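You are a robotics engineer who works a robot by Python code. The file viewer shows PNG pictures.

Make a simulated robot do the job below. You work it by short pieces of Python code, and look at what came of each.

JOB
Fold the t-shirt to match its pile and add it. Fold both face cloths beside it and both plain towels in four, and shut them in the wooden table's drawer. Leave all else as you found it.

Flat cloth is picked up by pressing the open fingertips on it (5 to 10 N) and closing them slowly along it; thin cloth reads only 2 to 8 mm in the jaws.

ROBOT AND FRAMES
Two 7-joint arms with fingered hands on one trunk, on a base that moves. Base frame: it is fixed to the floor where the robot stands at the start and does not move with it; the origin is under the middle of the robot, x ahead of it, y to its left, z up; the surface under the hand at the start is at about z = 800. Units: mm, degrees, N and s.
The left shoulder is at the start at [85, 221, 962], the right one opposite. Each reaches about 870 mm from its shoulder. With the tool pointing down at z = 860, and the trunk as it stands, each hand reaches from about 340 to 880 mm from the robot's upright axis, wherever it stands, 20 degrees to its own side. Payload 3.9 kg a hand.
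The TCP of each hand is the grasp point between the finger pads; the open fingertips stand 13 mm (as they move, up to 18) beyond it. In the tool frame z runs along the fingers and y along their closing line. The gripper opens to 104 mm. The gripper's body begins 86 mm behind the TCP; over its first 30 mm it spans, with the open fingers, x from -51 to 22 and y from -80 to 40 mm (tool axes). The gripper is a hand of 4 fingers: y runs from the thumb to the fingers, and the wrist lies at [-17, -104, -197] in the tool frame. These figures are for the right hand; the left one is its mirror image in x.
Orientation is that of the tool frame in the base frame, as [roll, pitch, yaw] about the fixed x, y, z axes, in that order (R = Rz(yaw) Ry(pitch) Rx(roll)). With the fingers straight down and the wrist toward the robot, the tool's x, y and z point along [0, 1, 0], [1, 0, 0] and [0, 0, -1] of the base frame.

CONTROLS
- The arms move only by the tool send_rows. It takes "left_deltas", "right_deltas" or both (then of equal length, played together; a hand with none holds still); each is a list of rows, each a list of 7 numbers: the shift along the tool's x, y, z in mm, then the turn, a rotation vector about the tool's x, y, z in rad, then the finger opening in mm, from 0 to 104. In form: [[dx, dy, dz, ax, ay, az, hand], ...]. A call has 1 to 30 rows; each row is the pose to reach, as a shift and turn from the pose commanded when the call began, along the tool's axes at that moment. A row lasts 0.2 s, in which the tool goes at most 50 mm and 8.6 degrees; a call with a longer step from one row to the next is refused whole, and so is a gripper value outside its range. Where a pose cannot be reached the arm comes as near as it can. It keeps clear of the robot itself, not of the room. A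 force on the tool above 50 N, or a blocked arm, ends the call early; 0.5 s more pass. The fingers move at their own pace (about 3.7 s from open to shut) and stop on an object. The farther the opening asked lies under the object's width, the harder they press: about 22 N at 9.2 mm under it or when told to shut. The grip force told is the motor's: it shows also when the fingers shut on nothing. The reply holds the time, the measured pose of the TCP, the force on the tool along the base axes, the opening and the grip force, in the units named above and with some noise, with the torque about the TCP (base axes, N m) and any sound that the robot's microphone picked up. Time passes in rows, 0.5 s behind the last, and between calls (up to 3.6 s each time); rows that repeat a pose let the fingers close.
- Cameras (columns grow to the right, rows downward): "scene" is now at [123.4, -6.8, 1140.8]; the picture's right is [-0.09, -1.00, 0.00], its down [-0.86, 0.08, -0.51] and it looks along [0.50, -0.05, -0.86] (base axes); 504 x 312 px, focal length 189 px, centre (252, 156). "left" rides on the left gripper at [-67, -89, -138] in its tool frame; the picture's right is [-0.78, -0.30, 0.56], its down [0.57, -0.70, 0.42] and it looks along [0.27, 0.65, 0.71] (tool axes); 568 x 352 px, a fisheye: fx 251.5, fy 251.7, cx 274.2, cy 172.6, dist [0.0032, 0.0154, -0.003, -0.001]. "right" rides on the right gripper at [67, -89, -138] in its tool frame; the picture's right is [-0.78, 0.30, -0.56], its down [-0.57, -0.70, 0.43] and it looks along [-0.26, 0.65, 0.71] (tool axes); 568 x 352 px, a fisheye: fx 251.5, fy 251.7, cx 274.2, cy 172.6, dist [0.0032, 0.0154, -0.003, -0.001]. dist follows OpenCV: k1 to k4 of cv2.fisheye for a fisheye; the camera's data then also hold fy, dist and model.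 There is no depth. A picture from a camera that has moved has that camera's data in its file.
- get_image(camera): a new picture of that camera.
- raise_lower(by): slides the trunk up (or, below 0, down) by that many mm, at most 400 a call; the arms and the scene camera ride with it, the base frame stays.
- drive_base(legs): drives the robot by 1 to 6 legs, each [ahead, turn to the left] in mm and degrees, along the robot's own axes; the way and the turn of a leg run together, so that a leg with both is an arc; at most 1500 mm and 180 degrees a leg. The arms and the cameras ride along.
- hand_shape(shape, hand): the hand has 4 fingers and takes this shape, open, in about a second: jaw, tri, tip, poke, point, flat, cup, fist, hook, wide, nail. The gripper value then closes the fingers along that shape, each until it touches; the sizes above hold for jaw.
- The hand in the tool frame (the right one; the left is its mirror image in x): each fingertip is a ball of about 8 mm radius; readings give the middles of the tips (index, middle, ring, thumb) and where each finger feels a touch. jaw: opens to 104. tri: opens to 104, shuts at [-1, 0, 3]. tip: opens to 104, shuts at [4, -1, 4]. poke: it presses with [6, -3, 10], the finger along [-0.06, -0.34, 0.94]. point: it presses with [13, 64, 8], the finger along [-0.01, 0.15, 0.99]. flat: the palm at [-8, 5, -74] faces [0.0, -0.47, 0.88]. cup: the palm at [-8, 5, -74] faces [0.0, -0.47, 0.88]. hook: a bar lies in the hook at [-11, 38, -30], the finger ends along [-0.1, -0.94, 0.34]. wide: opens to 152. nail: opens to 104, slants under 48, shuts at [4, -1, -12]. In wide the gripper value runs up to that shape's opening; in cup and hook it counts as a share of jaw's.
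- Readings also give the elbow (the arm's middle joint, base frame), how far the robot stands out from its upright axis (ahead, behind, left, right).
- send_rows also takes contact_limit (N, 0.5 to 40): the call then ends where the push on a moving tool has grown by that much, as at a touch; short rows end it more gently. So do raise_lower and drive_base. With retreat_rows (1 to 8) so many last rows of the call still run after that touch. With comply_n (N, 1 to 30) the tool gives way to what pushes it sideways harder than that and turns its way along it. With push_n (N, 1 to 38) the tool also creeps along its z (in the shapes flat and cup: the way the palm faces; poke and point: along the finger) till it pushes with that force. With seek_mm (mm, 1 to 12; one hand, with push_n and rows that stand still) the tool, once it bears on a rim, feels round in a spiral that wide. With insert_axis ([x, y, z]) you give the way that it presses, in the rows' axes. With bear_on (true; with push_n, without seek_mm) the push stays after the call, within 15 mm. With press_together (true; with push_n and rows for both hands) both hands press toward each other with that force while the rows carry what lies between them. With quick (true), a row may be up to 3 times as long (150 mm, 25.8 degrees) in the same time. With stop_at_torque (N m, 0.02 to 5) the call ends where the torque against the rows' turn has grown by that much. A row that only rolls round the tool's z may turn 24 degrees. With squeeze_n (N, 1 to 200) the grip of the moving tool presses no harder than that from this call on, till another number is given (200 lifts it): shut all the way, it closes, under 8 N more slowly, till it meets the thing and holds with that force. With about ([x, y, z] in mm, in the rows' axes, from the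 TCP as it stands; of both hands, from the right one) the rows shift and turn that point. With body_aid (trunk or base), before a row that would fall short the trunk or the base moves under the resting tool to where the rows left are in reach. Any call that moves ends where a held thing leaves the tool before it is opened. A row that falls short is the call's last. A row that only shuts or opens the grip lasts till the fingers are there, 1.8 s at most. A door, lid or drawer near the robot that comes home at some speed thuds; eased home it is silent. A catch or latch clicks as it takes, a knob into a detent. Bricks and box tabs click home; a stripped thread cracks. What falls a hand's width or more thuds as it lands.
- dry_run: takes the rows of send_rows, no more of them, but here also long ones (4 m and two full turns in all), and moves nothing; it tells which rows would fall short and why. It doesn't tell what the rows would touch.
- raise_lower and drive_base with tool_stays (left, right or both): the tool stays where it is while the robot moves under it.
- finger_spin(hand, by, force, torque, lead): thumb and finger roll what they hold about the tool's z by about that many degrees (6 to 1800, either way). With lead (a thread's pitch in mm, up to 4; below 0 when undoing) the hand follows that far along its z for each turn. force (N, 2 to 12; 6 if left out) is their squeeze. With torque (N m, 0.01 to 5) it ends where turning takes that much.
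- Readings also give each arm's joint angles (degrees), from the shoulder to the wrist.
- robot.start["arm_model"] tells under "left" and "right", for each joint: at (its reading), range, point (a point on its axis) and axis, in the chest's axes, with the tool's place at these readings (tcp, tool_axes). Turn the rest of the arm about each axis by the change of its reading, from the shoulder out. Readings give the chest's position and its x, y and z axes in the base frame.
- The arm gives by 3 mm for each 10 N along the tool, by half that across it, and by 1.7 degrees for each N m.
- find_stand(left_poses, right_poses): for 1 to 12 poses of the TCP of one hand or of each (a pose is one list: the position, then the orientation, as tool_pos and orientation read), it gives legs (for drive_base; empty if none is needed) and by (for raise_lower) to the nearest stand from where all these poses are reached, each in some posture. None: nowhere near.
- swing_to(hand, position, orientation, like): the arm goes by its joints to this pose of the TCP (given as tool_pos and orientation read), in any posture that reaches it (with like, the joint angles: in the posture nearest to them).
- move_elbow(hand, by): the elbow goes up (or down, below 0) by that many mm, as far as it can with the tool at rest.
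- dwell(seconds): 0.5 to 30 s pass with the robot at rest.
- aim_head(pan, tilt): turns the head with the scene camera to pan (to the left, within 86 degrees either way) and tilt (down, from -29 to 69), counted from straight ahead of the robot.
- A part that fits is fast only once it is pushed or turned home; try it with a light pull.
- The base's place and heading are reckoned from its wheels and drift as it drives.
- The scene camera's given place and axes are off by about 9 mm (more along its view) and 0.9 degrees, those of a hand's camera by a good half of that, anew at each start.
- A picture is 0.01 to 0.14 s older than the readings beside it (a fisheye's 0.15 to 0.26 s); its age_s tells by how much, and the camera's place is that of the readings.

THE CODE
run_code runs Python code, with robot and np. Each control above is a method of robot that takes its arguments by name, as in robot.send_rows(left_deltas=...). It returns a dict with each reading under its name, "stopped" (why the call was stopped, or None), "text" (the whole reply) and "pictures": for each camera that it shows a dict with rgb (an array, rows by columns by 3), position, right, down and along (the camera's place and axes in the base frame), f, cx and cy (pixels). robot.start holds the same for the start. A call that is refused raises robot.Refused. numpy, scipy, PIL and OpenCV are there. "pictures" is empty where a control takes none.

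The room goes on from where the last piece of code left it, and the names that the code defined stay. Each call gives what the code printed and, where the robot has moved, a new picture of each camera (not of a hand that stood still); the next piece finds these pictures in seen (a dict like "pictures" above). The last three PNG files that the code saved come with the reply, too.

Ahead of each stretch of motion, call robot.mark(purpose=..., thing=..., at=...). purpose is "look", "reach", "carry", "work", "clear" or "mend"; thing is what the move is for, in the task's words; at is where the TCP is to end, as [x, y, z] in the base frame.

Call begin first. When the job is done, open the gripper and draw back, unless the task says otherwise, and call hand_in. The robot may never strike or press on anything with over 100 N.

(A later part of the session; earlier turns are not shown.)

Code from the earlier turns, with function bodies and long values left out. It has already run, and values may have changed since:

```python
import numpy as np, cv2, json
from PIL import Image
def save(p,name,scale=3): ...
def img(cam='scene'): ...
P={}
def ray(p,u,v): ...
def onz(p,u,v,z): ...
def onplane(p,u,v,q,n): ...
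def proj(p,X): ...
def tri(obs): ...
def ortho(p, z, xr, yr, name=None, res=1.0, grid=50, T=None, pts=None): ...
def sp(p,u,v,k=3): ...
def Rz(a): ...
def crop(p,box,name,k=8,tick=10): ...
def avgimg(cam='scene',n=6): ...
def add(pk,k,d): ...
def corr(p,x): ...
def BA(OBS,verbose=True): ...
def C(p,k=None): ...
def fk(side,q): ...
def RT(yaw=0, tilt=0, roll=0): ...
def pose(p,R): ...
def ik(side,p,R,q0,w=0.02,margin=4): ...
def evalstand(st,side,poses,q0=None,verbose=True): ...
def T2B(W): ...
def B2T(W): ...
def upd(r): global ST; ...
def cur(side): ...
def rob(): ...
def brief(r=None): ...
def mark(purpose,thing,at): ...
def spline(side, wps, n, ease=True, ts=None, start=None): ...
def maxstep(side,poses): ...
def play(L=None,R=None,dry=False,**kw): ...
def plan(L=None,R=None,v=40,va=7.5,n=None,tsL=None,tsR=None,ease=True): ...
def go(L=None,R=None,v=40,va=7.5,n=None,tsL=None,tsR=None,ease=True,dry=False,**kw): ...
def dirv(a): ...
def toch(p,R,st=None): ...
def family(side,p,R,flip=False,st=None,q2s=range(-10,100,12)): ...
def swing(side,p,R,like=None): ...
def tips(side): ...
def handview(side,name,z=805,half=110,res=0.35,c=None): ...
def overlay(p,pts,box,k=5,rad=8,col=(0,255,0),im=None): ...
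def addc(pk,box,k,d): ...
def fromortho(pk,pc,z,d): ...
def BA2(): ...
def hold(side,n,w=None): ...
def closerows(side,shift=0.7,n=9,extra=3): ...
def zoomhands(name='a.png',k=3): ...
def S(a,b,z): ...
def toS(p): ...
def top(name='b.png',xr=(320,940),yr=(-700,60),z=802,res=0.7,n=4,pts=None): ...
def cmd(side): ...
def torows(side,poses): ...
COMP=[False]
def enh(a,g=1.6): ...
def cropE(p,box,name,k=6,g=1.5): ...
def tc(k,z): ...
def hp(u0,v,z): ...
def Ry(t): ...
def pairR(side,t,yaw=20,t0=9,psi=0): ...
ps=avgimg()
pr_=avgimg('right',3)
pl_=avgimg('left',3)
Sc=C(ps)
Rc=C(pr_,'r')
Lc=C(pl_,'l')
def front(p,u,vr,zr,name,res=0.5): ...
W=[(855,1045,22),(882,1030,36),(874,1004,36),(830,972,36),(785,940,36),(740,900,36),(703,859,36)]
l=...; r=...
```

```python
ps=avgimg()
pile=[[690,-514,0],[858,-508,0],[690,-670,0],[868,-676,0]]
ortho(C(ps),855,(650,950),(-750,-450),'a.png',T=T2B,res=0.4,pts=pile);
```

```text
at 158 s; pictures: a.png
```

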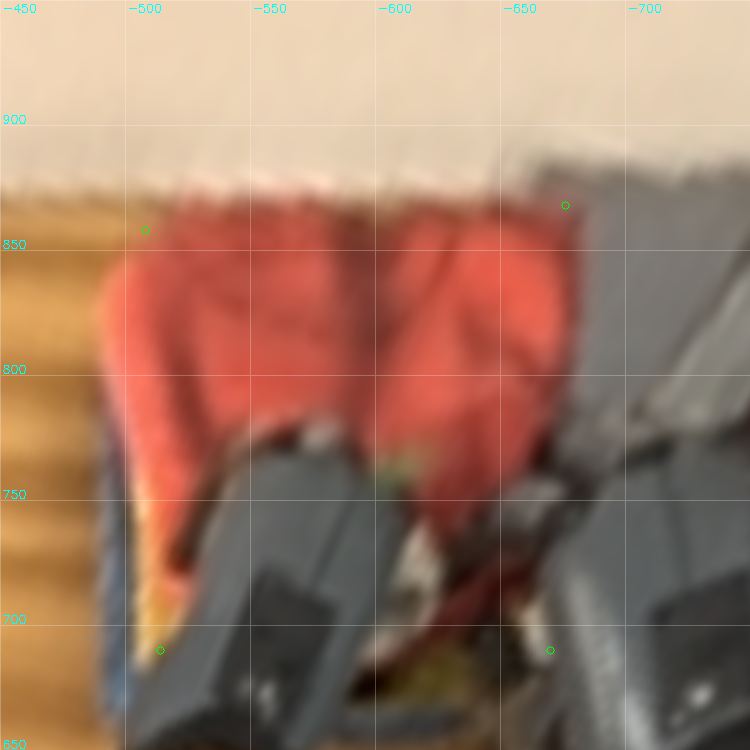

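```python
mark('clear','t-shirt',[690,-655,935])
go(L=[([701,-540,863],pairR('left',35),16),([670,-534,868],pairR('left',32),24)],R=[([702,-643,867],pairR('right',35),20),([668,-650,872],pairR('right',32),26)],n=8,tsL=[.55,1],tsR=[.55,1],ease=False)
go(L=[([668,-505,905],pairR('left',18),28),([700,-470,935],pairR('left',0,30),30)],R=[([668,-665,910],pairR('right',18),28),([700,-680,940],pairR('right',0,30),30)],v=25); brief()
ps=avgimg(); pr_=avgimg('right',3); pl_=avgimg('left',3)
cropE(pl_,(200,50,500,300),'a.png',4,1.5); cropE(pr_,(50,50,350,300),'b.png',4,1.5); cropE(ps,(220,60,340,160),'c.png',9,1.1)
```

```text
t 162.9 stopped None rob [  83.5 -251.9  -20.1 1201.2]
  l [ 699.8 -468.8  934.3] z [0.13, -0.08, -0.99] yaw -30.2 F [-0.2, 0.2, 0.0] w 28.5 g 0.1 q [52, 34, -59, 97, 22, -68, 62] elb [ 493.  -54. 1069.]
  r [ 699.5 -678.8  940.4] z [0.14, 0.08, -0.99] yaw 29.8 F [0.0, -0.2, -0.5] w 29.6 g 0.1 q [48, 40, -29, 72, 76, -61, -30] elb [ 245. -697. 1082.]
   | left joints allow a turn about the tool's z of: [120.0, -110.0]
   | right joints allow a turn about the tool's z of: [150.0, -30.0]
at 163 s; pictures: scene, right, left, a.png, b.png, c.png
```

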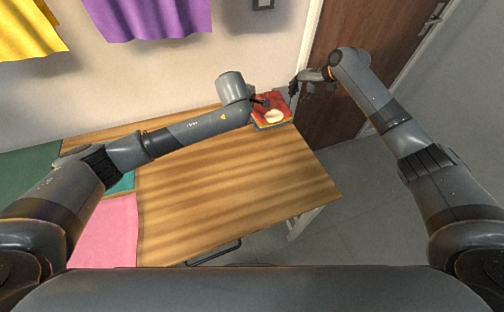

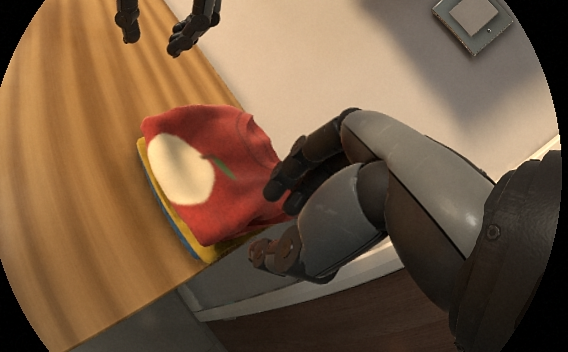

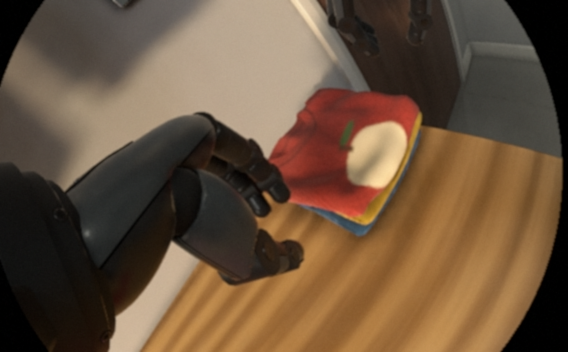

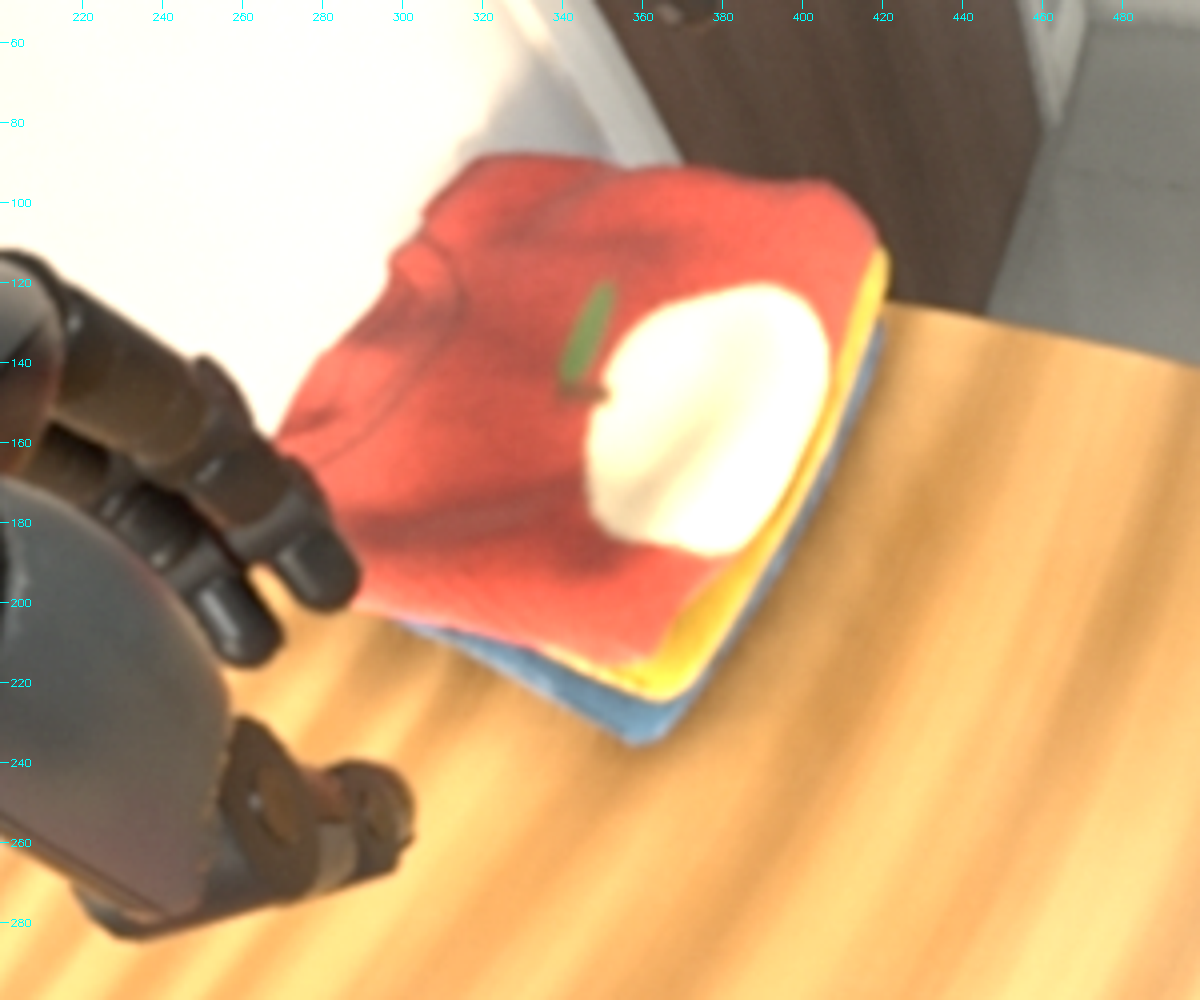

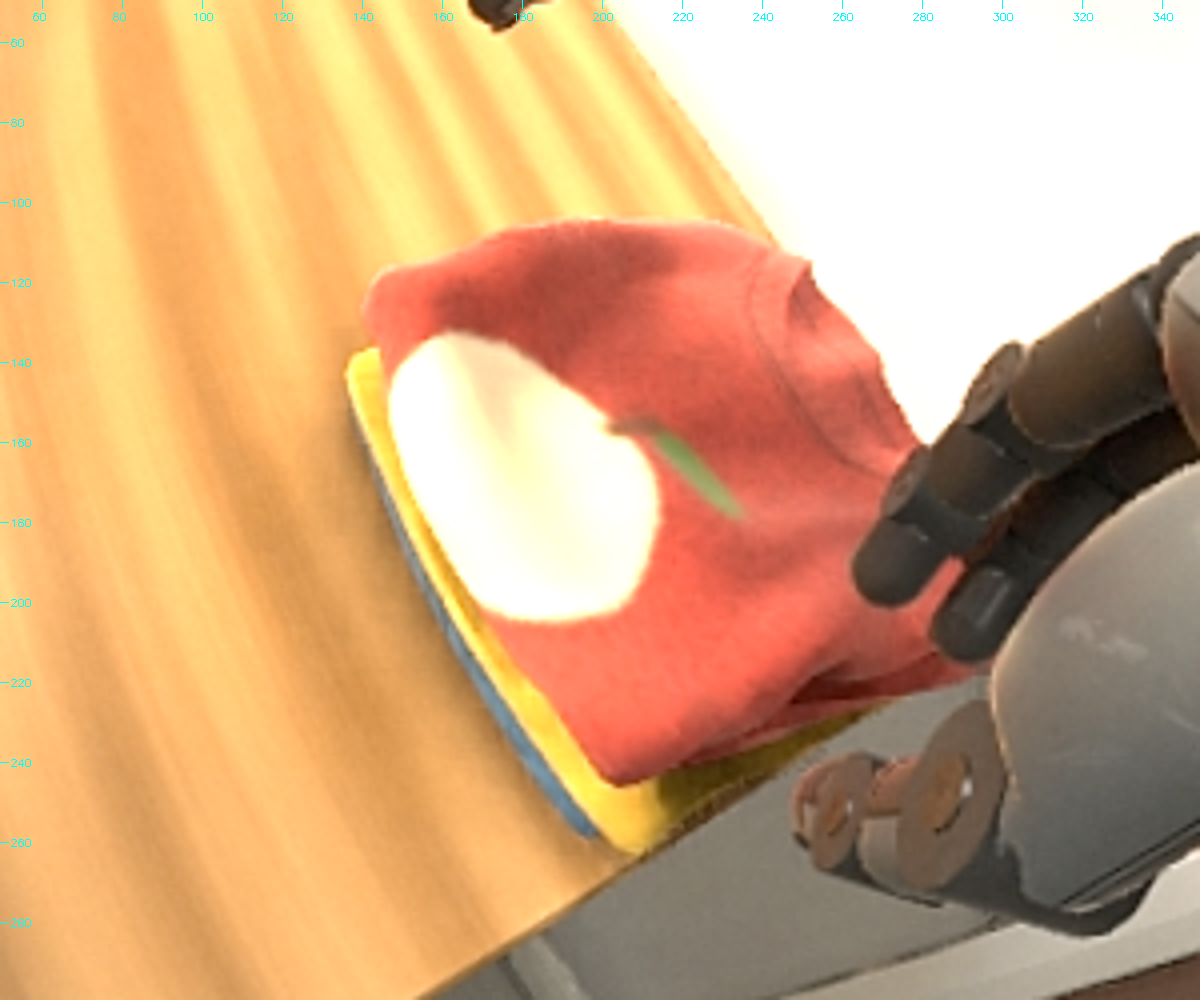

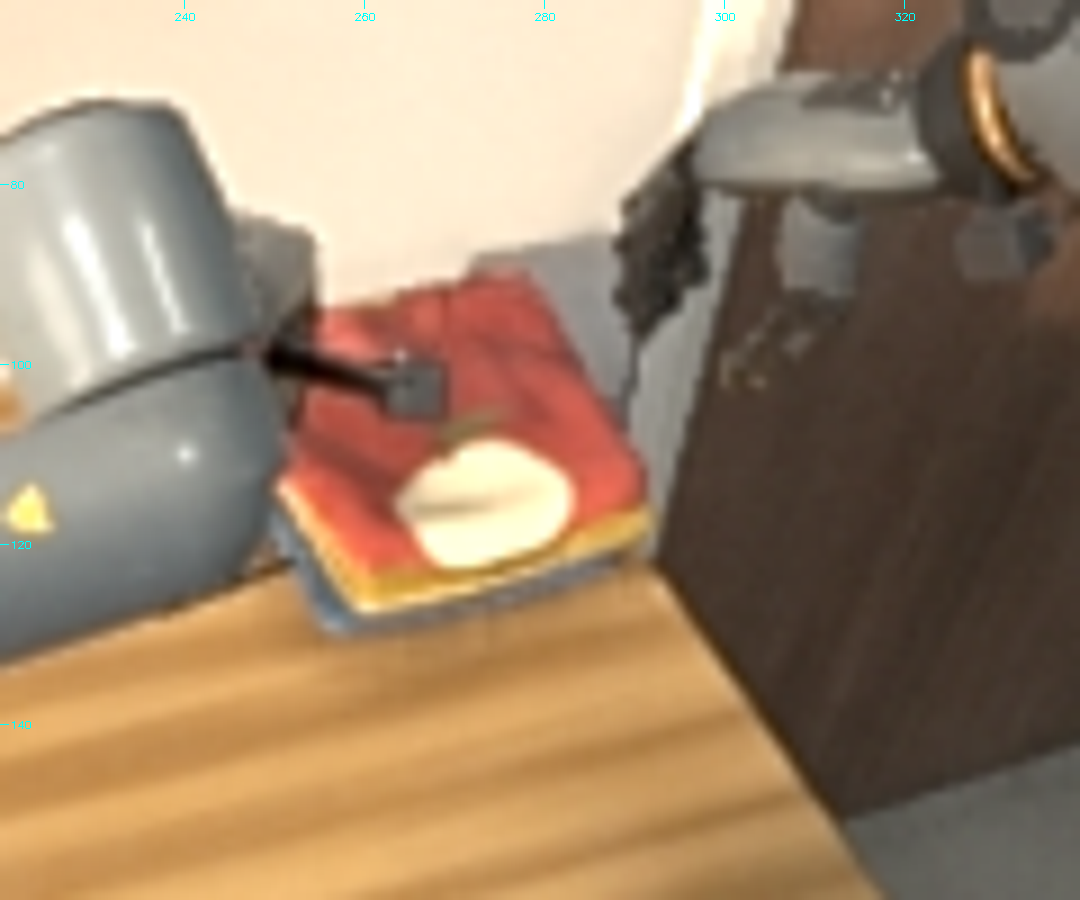

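```python
Sc=C(ps);Rc=C(pr_,'r');Lc=C(pl_,'l')
for n,ob in [('stem base',[(Lc,351,147.7),(Rc,201,156.5)]),('leaf end',[(Lc,351.5,120),(Rc,235,179)]),('leaf base',[(Lc,341,146),(Rc,213,157)]),('collar L',[(Lc,268,159),(Rc,251,114)]),('FR',[(Lc,412,99),(Rc,204,244),(Sc,290.5,112)]),('FL',[(Lc,361,214),(Rc,143,120),(Sc,259.5,122)]),('neck low',[(Lc,300,147),(Rc,248,154)]),('yFL',[(Lc,365,223),(Rc,137,140),(Sc,259.5,127)]),('yFR',[(Lc,420,113),(Rc,207,261),(Sc,291.5,117.5)])]:
    q,e=tri(ob); print(n,B2T(q),e)
a=ortho(Lc,858,(650,950),(-720,-460),None,T=T2B,res=0.45,pts=pile); b=ortho(Rc,858,(650,950),(-720,-460),None,T=T2B,res=0.45,pts=pile)
Image.fromarray(enh(np.hstack([a,b]),1.3)).save('a.png')
```

```text
stem base [ 741.4 -578.5  862.7] [2.0, 2.0]
leaf end [ 764.5 -616.3  862.7] [3.0, 3.0]
leaf base [ 760.5 -580.5  857.4] [2.3, 2.3]
collar L [ 861.2 -532.8  863. ] [5.2, 5.2]
FR [ 696.4 -659.7  862.1] [1.8, 4.2, 3.1]
FL [ 694.  -517.6  860.5] [4.9, 6.1, 1.6]
neck low [ 850.9 -577.2  829.8] [0.3, 0.3]
yFL [ 697.6 -518.7  828.8] [2.1, 3.2, 3.4]
yFR [ 703.7 -674.6  823.6] [1.6, 1.7, 1.1]
at 163 s; pictures: a.png
```

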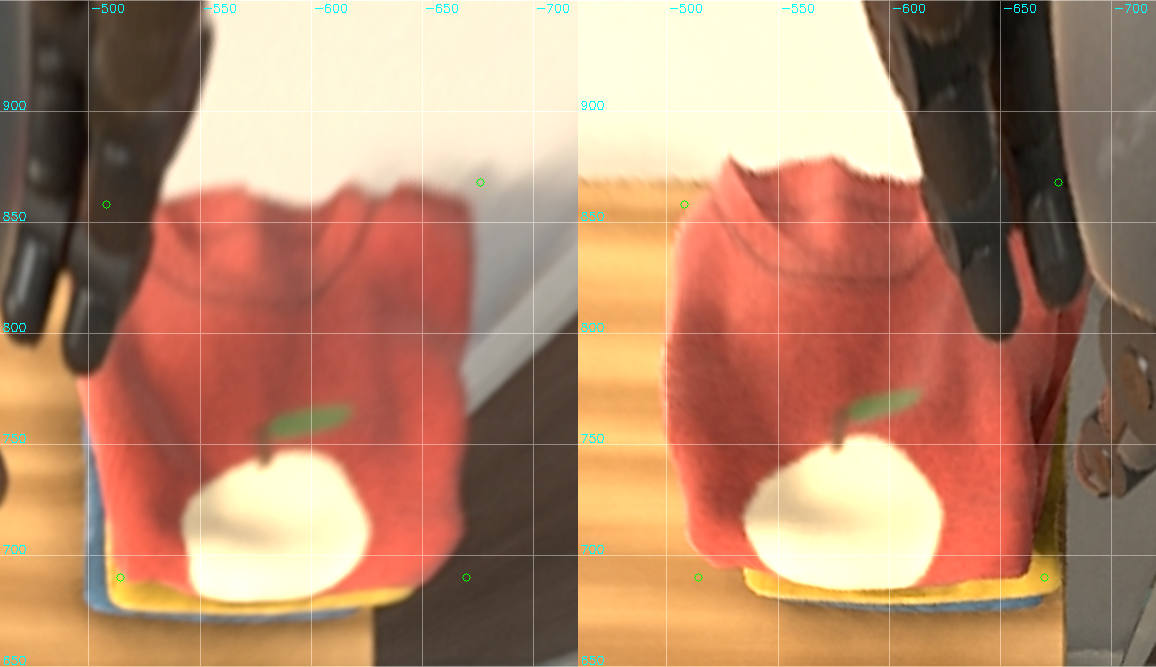

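```python
def inrob(x,y,z,yaw,tilt=0):
    u,v,h,_=rob(); p=Rz(h)@np.array([x,y,z],float)+[u,v,0]; return p,RT(h+yaw,tilt)
def drive_to(u1,v1,h1,back=False,**kw):
    u,v,h,_=rob(); d=np.array([u1-u,v1-v]); a=np.degrees(np.arctan2(d[1],d[0])); L=float(np.linalg.norm(d))
    if back: a+=180; L=-L
    w=lambda x:(x+180)%360-180
    legs=[[0,float(w(a-h))],[L,0],[0,float(w(h1-a))]]; print(legs)
    return upd(robot.drive_base(legs=legs,**kw))
pL,RL=inrob(445,88,885,-10,1); pR,RR=inrob(445,-88,885,10,1)
l,r=plan(L=[([620,-390,925],RT(-30,5),36),(pL,RL,40)],R=[([600,-590,935],RT(10,5),36),(pR,RR,40)],v=38)
play(l,r,dry=True)
mark('reach','face cloths',[457,21,885])
play(l,r)
drive_to(20,106,0,back=True); brief()
P['s9']=avgimg(); ortho(C(P['s9']),801,(280,960),(-500,600),'a.png',T=T2B,res=0.8);
```

```text
every row is in reach
left fingertips at the last pose, as now bent (base frame): [[631.0, -130.0, 881.0], [634.0, -110.0, 881.0], [638.0, -91.0, 884.0], [588.0, -114.0, 881.0]]
right fingertips at the last pose, as now bent (base frame): [[632.0, -280.0, 882.0], [636.0, -299.0, 882.0], [640.0, -319.0, 885.0], [589.0, -297.0, 882.0]]
[[0, -59.84261265477454], [-363.46997164218453, 0], [0, 79.94261265477456]]
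t 174.8 stopped None rob [  22.5  109.2    0.6 1202.3]
  l [468.7 198.  884.6] z [0.02, -0.0, -1.0] yaw -9.4 F [-0.2, 0.2, 0.1] w 38.9 g 0.0 q [27, 56, -61, 137, 12, -78, 71] elb [ 222.  549. 1052.]
  r [469.6  23.3 885.4] z [0.02, 0.01, -1.0] yaw 10.6 F [-0.1, -0.1, -0.5] w 38.9 g 0.1 q [11, 40, -46, 135, 6, -83, 52] elb [ 169. -281.  976.]
at 175 s; pictures: scene, right, left, a.png
```

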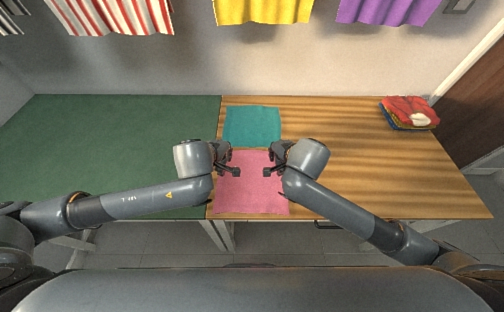

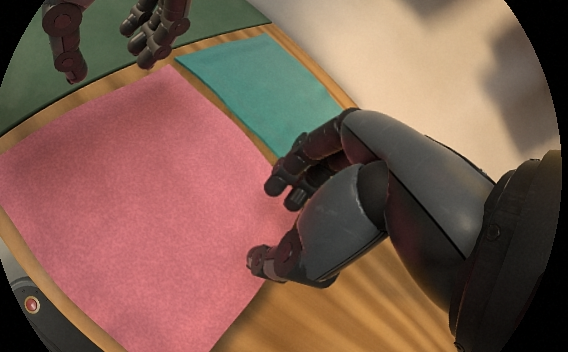

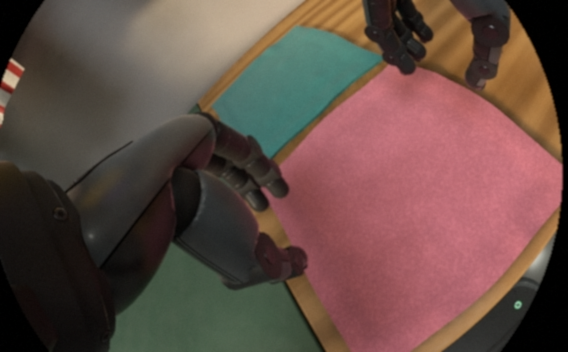

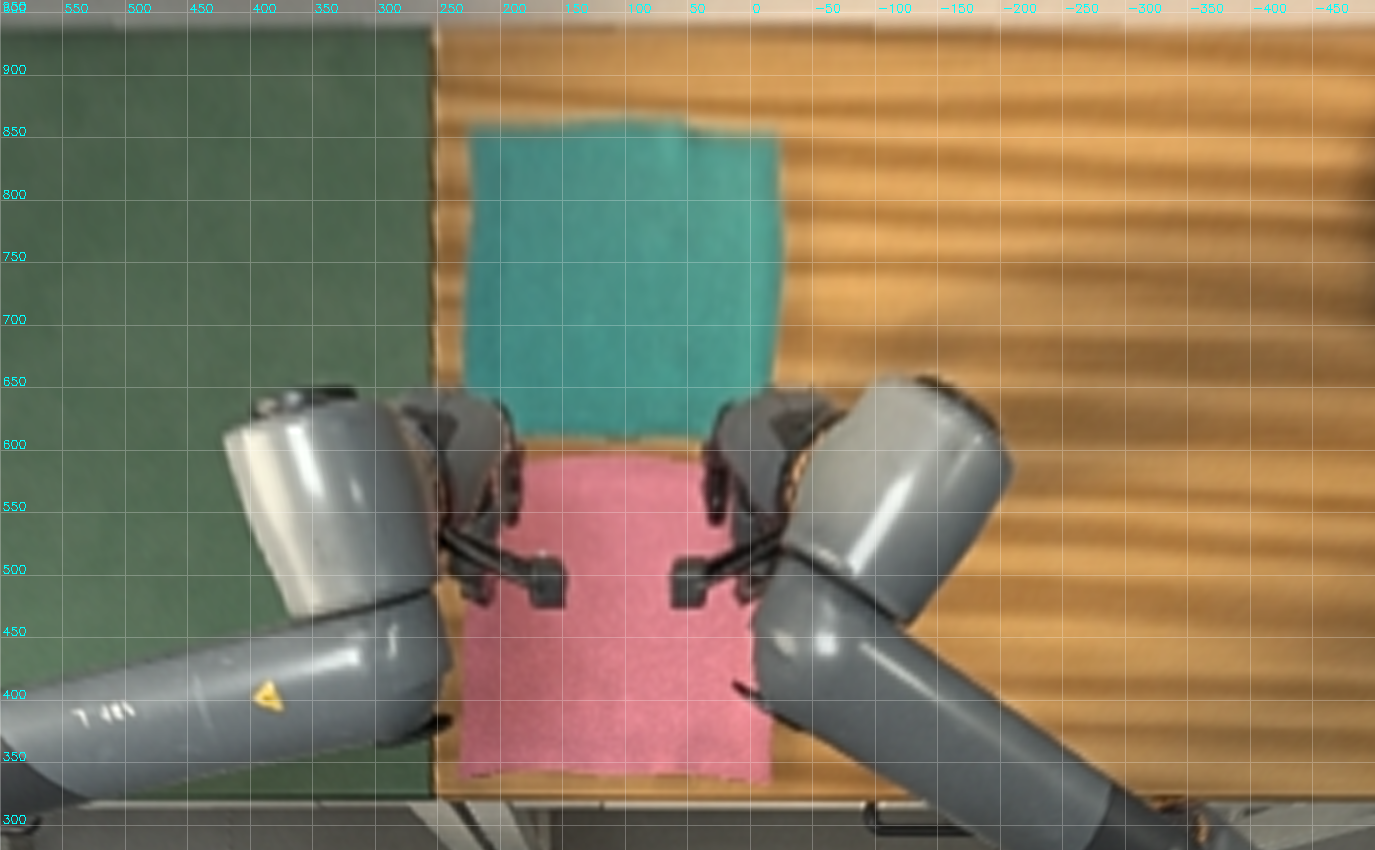

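```python
pr_=avgimg('right',3); pl_=avgimg('left',3)
a=ortho(C(pl_,'l'),800,(300,640),(-60,280),None,T=T2B,res=0.5,grid=20,pts=tips('left')); b=ortho(C(pr_,'r'),803,(300,640),(-60,280),None,T=T2B,res=0.5,grid=20,pts=tips('right'))
Image.fromarray(np.hstack([a,b])).save('a.png')
n=T2B([1,0,0])
for u in (350,358):
    q=T2B([u,0,0])
    print(u,[B2T(onplane(*sp(C(P[k]),a_,b_),q,n)) for k,a_,b_ in [('s0',420,578),('s0',452,602),('s4',467,498),('s4',485,535),('s0',880,394),('s4',362,722)]])
```

```text
350 [array([350. , 118.8, 730.9]), array([350. , 120.7, 672.1]), array([ 350. , -539.3,  739.1]), array([ 350. , -540.4,  677.5]), array([ 350. , -301.1,  726.1]), array([ 350. , -301.4,  727.9])]
358 [array([358. , 124.1, 717.1]), array([358. , 126. , 656.4]), array([ 358. , -550.9,  727.5]), array([ 358. , -552.1,  664.3]), array([ 358. , -309.5,  712.1]), array([ 358. , -306.7,  716. ])]
at 175 s; pictures: a.png
```

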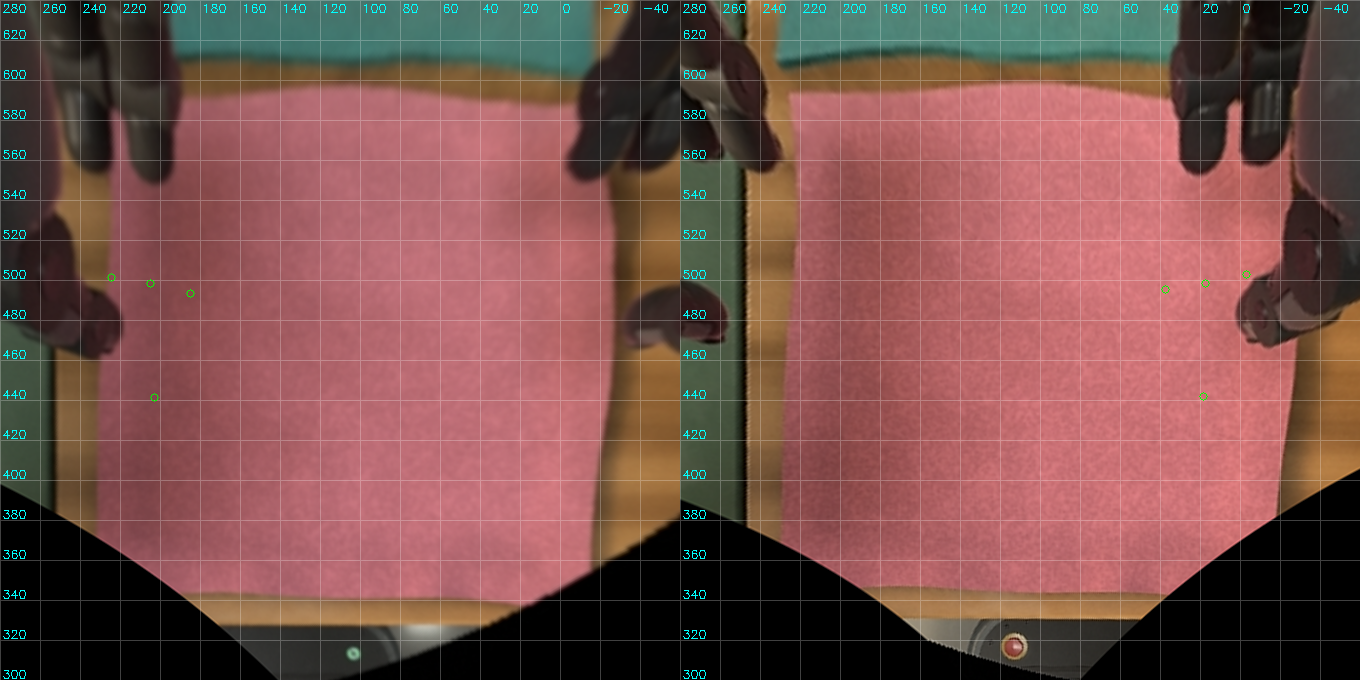

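```python
def press(L=False,R=False,n=4,f=7):
    return play(hold('left',n) if L else None,hold('right',n) if R else None,push_n=f)
mark('reach','face cloths',[466,16,814])
go(L=[([467,186,816],RT(-8,2),34)],R=[([466,16,819],RT(8,1),34)],v=20)
press(True,True,4,7); brief(); print(tips('left'),tips('right'))
mark('work','face cloths',[466,16,814])
play(closerows('left',-0.15,8),closerows('right',-0.15,8),push_n=7); brief()
zoomhands('a.png')
top('b.png',xr=(300,700),yr=(-120,320),res=0.5);
```

```text
t 177.4 stopped None rob [  22.5  109.2    0.5 1202.5]
  l [466.8 185.6 812.7] z [0.03, -0.01, -1.0] yaw -8.2 F [-0.2, 1.3, 7.4] w 34.8 g 0.1 q [22, 50, -67, 126, 1, -72, 75] elb [ 208.  530. 1020.]
  r [465.9  16.3 816. ] z [0.02, 0.01, -1.0] yaw 8.0 F [-0.1, -0.7, 7.5] w 34.8 g 0.1 q [5, 40, -50, 127, -2, -73, 56] elb [ 139. -279.  968.]
   | left_mean force: [-0.27, 0.71, 4.98]
   | right_mean force: [0.13, -0.44, 5.13]
   | left joints allow a turn about the tool's z of: [260.0, -40.0]
   | right joints allow a turn about the tool's z of: [30.0, -260.0]
[[489.8 173.5 810.8]
 [492.5 192.5 810.3]
 [496.7 213.7 813.4]
 [441.6 190.9 808.3]] [[489.9  29.1 812.7]
 [492.4   8.5 812.1]
 [495.3 -11.6 815.3]
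 [440.7  12.8 812.5]]
t 180.8 stopped None rob [  22.5  109.3    0.5 1202.5]
  l [466.2 185.3 811.5] z [0.04, -0.01, -1.0] yaw -8.2 F [1.3, 0.1, 8.1] w 9.6 g 21.7 q [22, 50, -67, 126, 0, -71, 75] elb [ 206.  531. 1019.]
  r [464.6  17.  814.3] z [0.03, 0.01, -1.0] yaw 8.0 F [1.1, 1.5, 7.5] w 10.0 g 21.6 q [4, 40, -50, 126, -3, -73, 56] elb [ 137. -280.  968.]
   | left_mean force: [1.36, -0.22, 7.26]
   | right_mean force: [1.02, 1.75, 7.54]
   | left joints allow a turn about the tool's z of: [260.0, -40.0]
   | right joints allow a turn about the tool's z of: [30.0, -260.0]
at 181 s; pictures: scene, right, left, a.png, b.png
```

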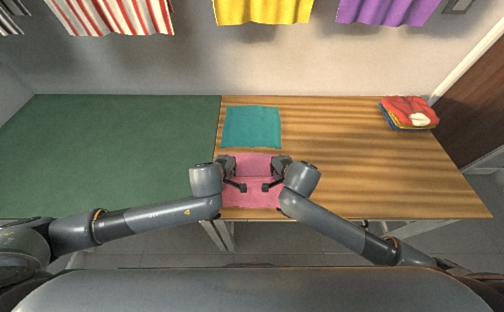

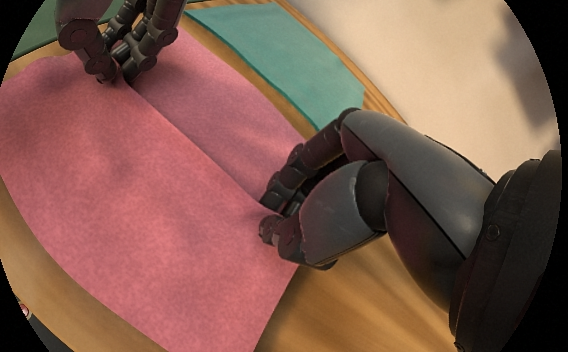

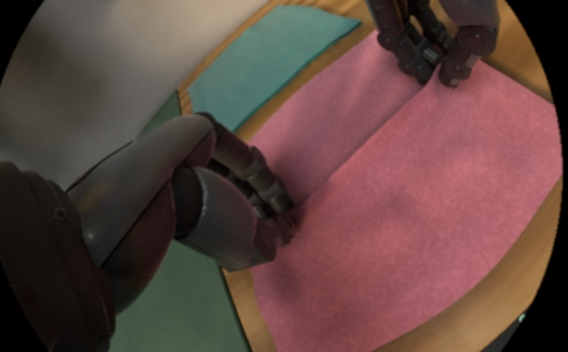

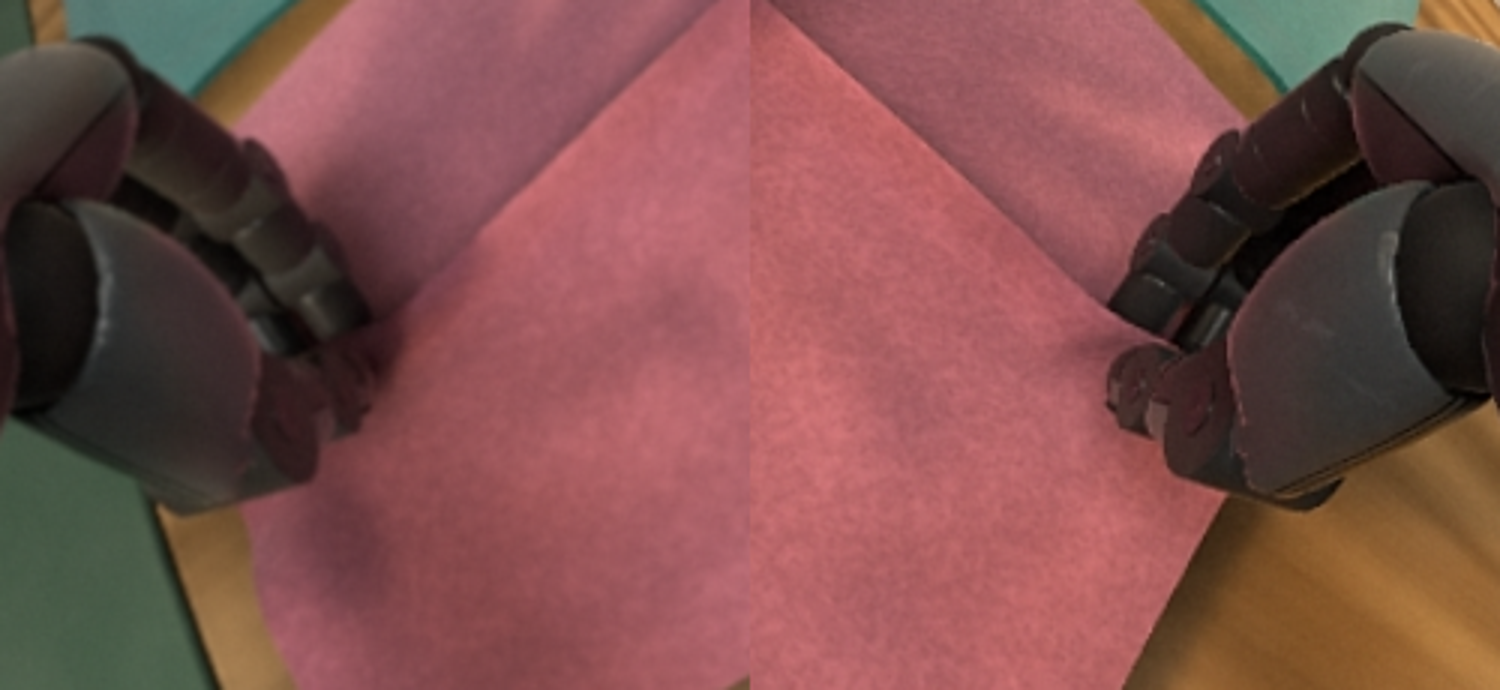

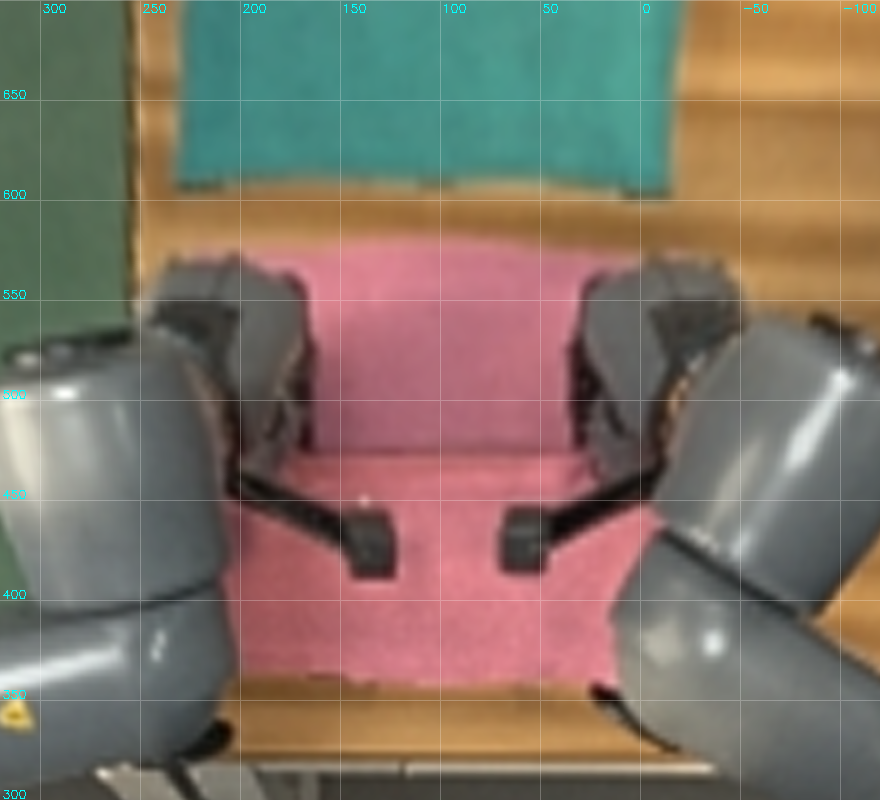

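```python
def pR(side,t,yaw=8,t0=1.5,psi=0): return pairR(side,t,yaw,t0,psi)
COMP[0]=True
W=[(470,860,2),(490,915,10),(530,950,22)]
l,r=plan(L=[([u,186,z],pR('left',t),0) for u,z,t in W],R=[([u,15,z+3],pR('right',t),0) for u,z,t in W],v=22,va=5)
play(l,r,dry=True)
mark('work','face cloths',[530,15,953])
play(l,r); brief(); COMP[0]=False
ps=avgimg(); cropE(ps,(180,90,320,220),'a.png',7,1.1); zoomhands('b.png')
```

```text
every row is in reach
left fingertips at the last pose, as now bent (base frame): [[445.0, 356.0, 951.0], [440.0, 374.0, 952.0], [431.0, 391.0, 954.0], [427.0, 359.0, 947.0]]
right fingertips at the last pose, as now bent (base frame): [[499.0, 212.0, 954.0], [509.0, 196.0, 955.0], [514.0, 177.0, 956.0], [488.0, 198.0, 950.0]]
t 183.4 stopped None rob [  22.5  109.2    0.5 1201.8]
  l [530.2 186.2 949.7] z [0.39, 0.0, -0.92] yaw -8.4 F [1.1, -2.7, -0.1] w 5.2 g 22.1 q [28, 53, -62, 134, -10, -76, 75] elb [ 233.  535. 1043.]
  r [531.2  15.1 951.9] z [0.39, 0.0, -0.92] yaw 9.0 F [-0.6, 2.5, -1.0] w 7.8 g 21.9 q [12, 41, -46, 134, -13, -73, 56] elb [ 174. -284.  980.]
   | left joints allow a turn about the tool's z of: [320.0, -40.0]
   | right joints allow a turn about the tool's z of: [30.0, -310.0]
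at 185 s; pictures: scene, right, left, a.png, b.png
```

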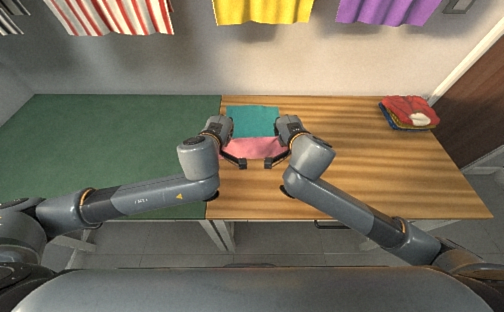

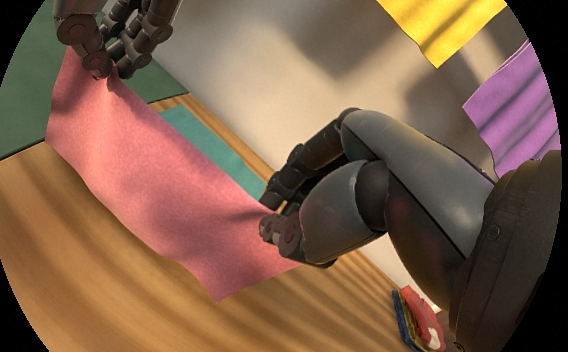

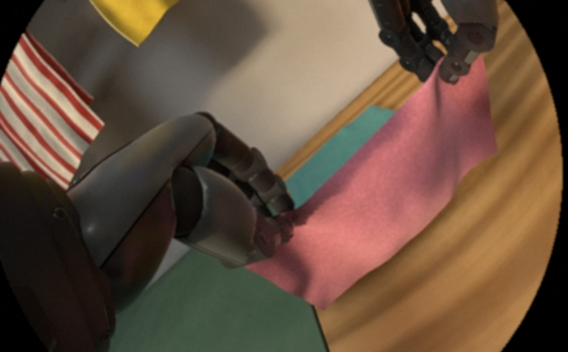

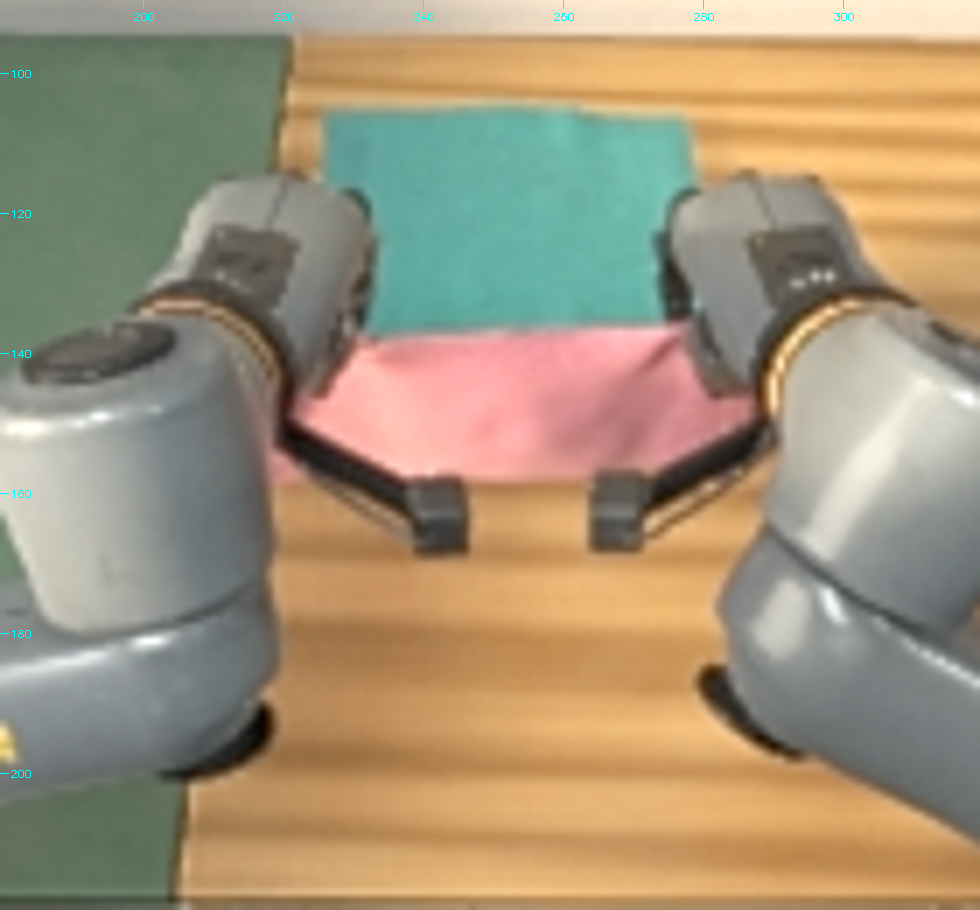

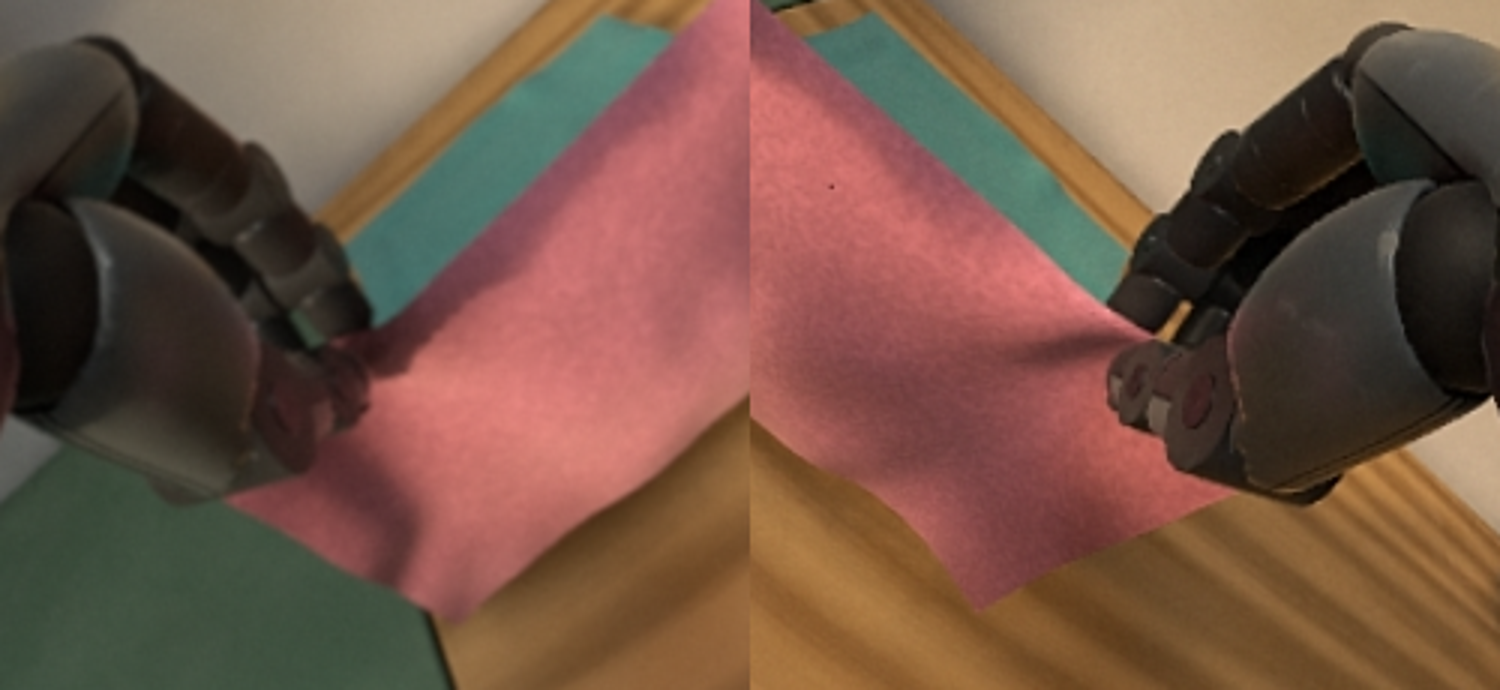

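```python
Rc=C(seen['right'],'r');Lc=C(seen['left'],'l')
for n,ob in [('R',[(Rc,217,303),(Lc,497,150)]),('L',[(Rc,45,140),(Lc,321,309)])]:
    q,e=tri(ob); print(n,B2T(q),e)
```

```text
R [545.1 -23.8 812.8] [2.2, 2.2]
L [545.2 241.2 811.8] [2.0, 2.0]
at 185 s; pictures: none, as the robot has not moved
```

```python
W=[(515,928,28),(470,890,32),(425,848,32),(398,822,32)]
l,r=plan(L=[([u,185,z],pR('left',t),0) for u,z,t in W],R=[([u,16.5,z+3],pR('right',t),0) for u,z,t in W],v=18,va=5)
play(l,r,dry=True)
mark('work','face cloths',[398,16,825])
play(l,r); brief()
top('b.png',xr=(300,700),yr=(-120,320),res=0.5,z=804); zoomhands('a.png')
```

```text
every row is in reach
left fingertips at the last pose, as now bent (base frame): [[321.0, 309.0, 824.0], [315.0, 327.0, 825.0], [305.0, 344.0, 827.0], [305.0, 314.0, 818.0]]
right fingertips at the last pose, as now bent (base frame): [[375.0, 168.0, 828.0], [383.0, 151.0, 829.0], [386.0, 131.0, 830.0], [363.0, 153.0, 821.0]]
t 188.6 stopped None rob [  22.5  109.2    0.5 1202.5]
  l [398.3 186.  821.4] z [0.55, -0.0, -0.83] yaw -9.9 F [0.9, -1.6, 0.4] w 5.5 g 22.3 q [7, 52, -81, 123, -60, -71, 98] elb [ 132.  544. 1006.]
  r [397.5  16.2 824.3] z [0.55, -0.01, -0.84] yaw 9.2 F [-0.1, 1.7, -0.7] w 7.0 g 22.5 q [-17, 46, -58, 123, -68, -54, 90] elb [  27. -302.  990.]
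   | left joints allow a turn about the tool's z of: [170.0, -50.0]
   | right joints allow a turn about the tool's z of: [40.0, -200.0]
at 189 s; pictures: scene, right, left, b.png, a.png
```

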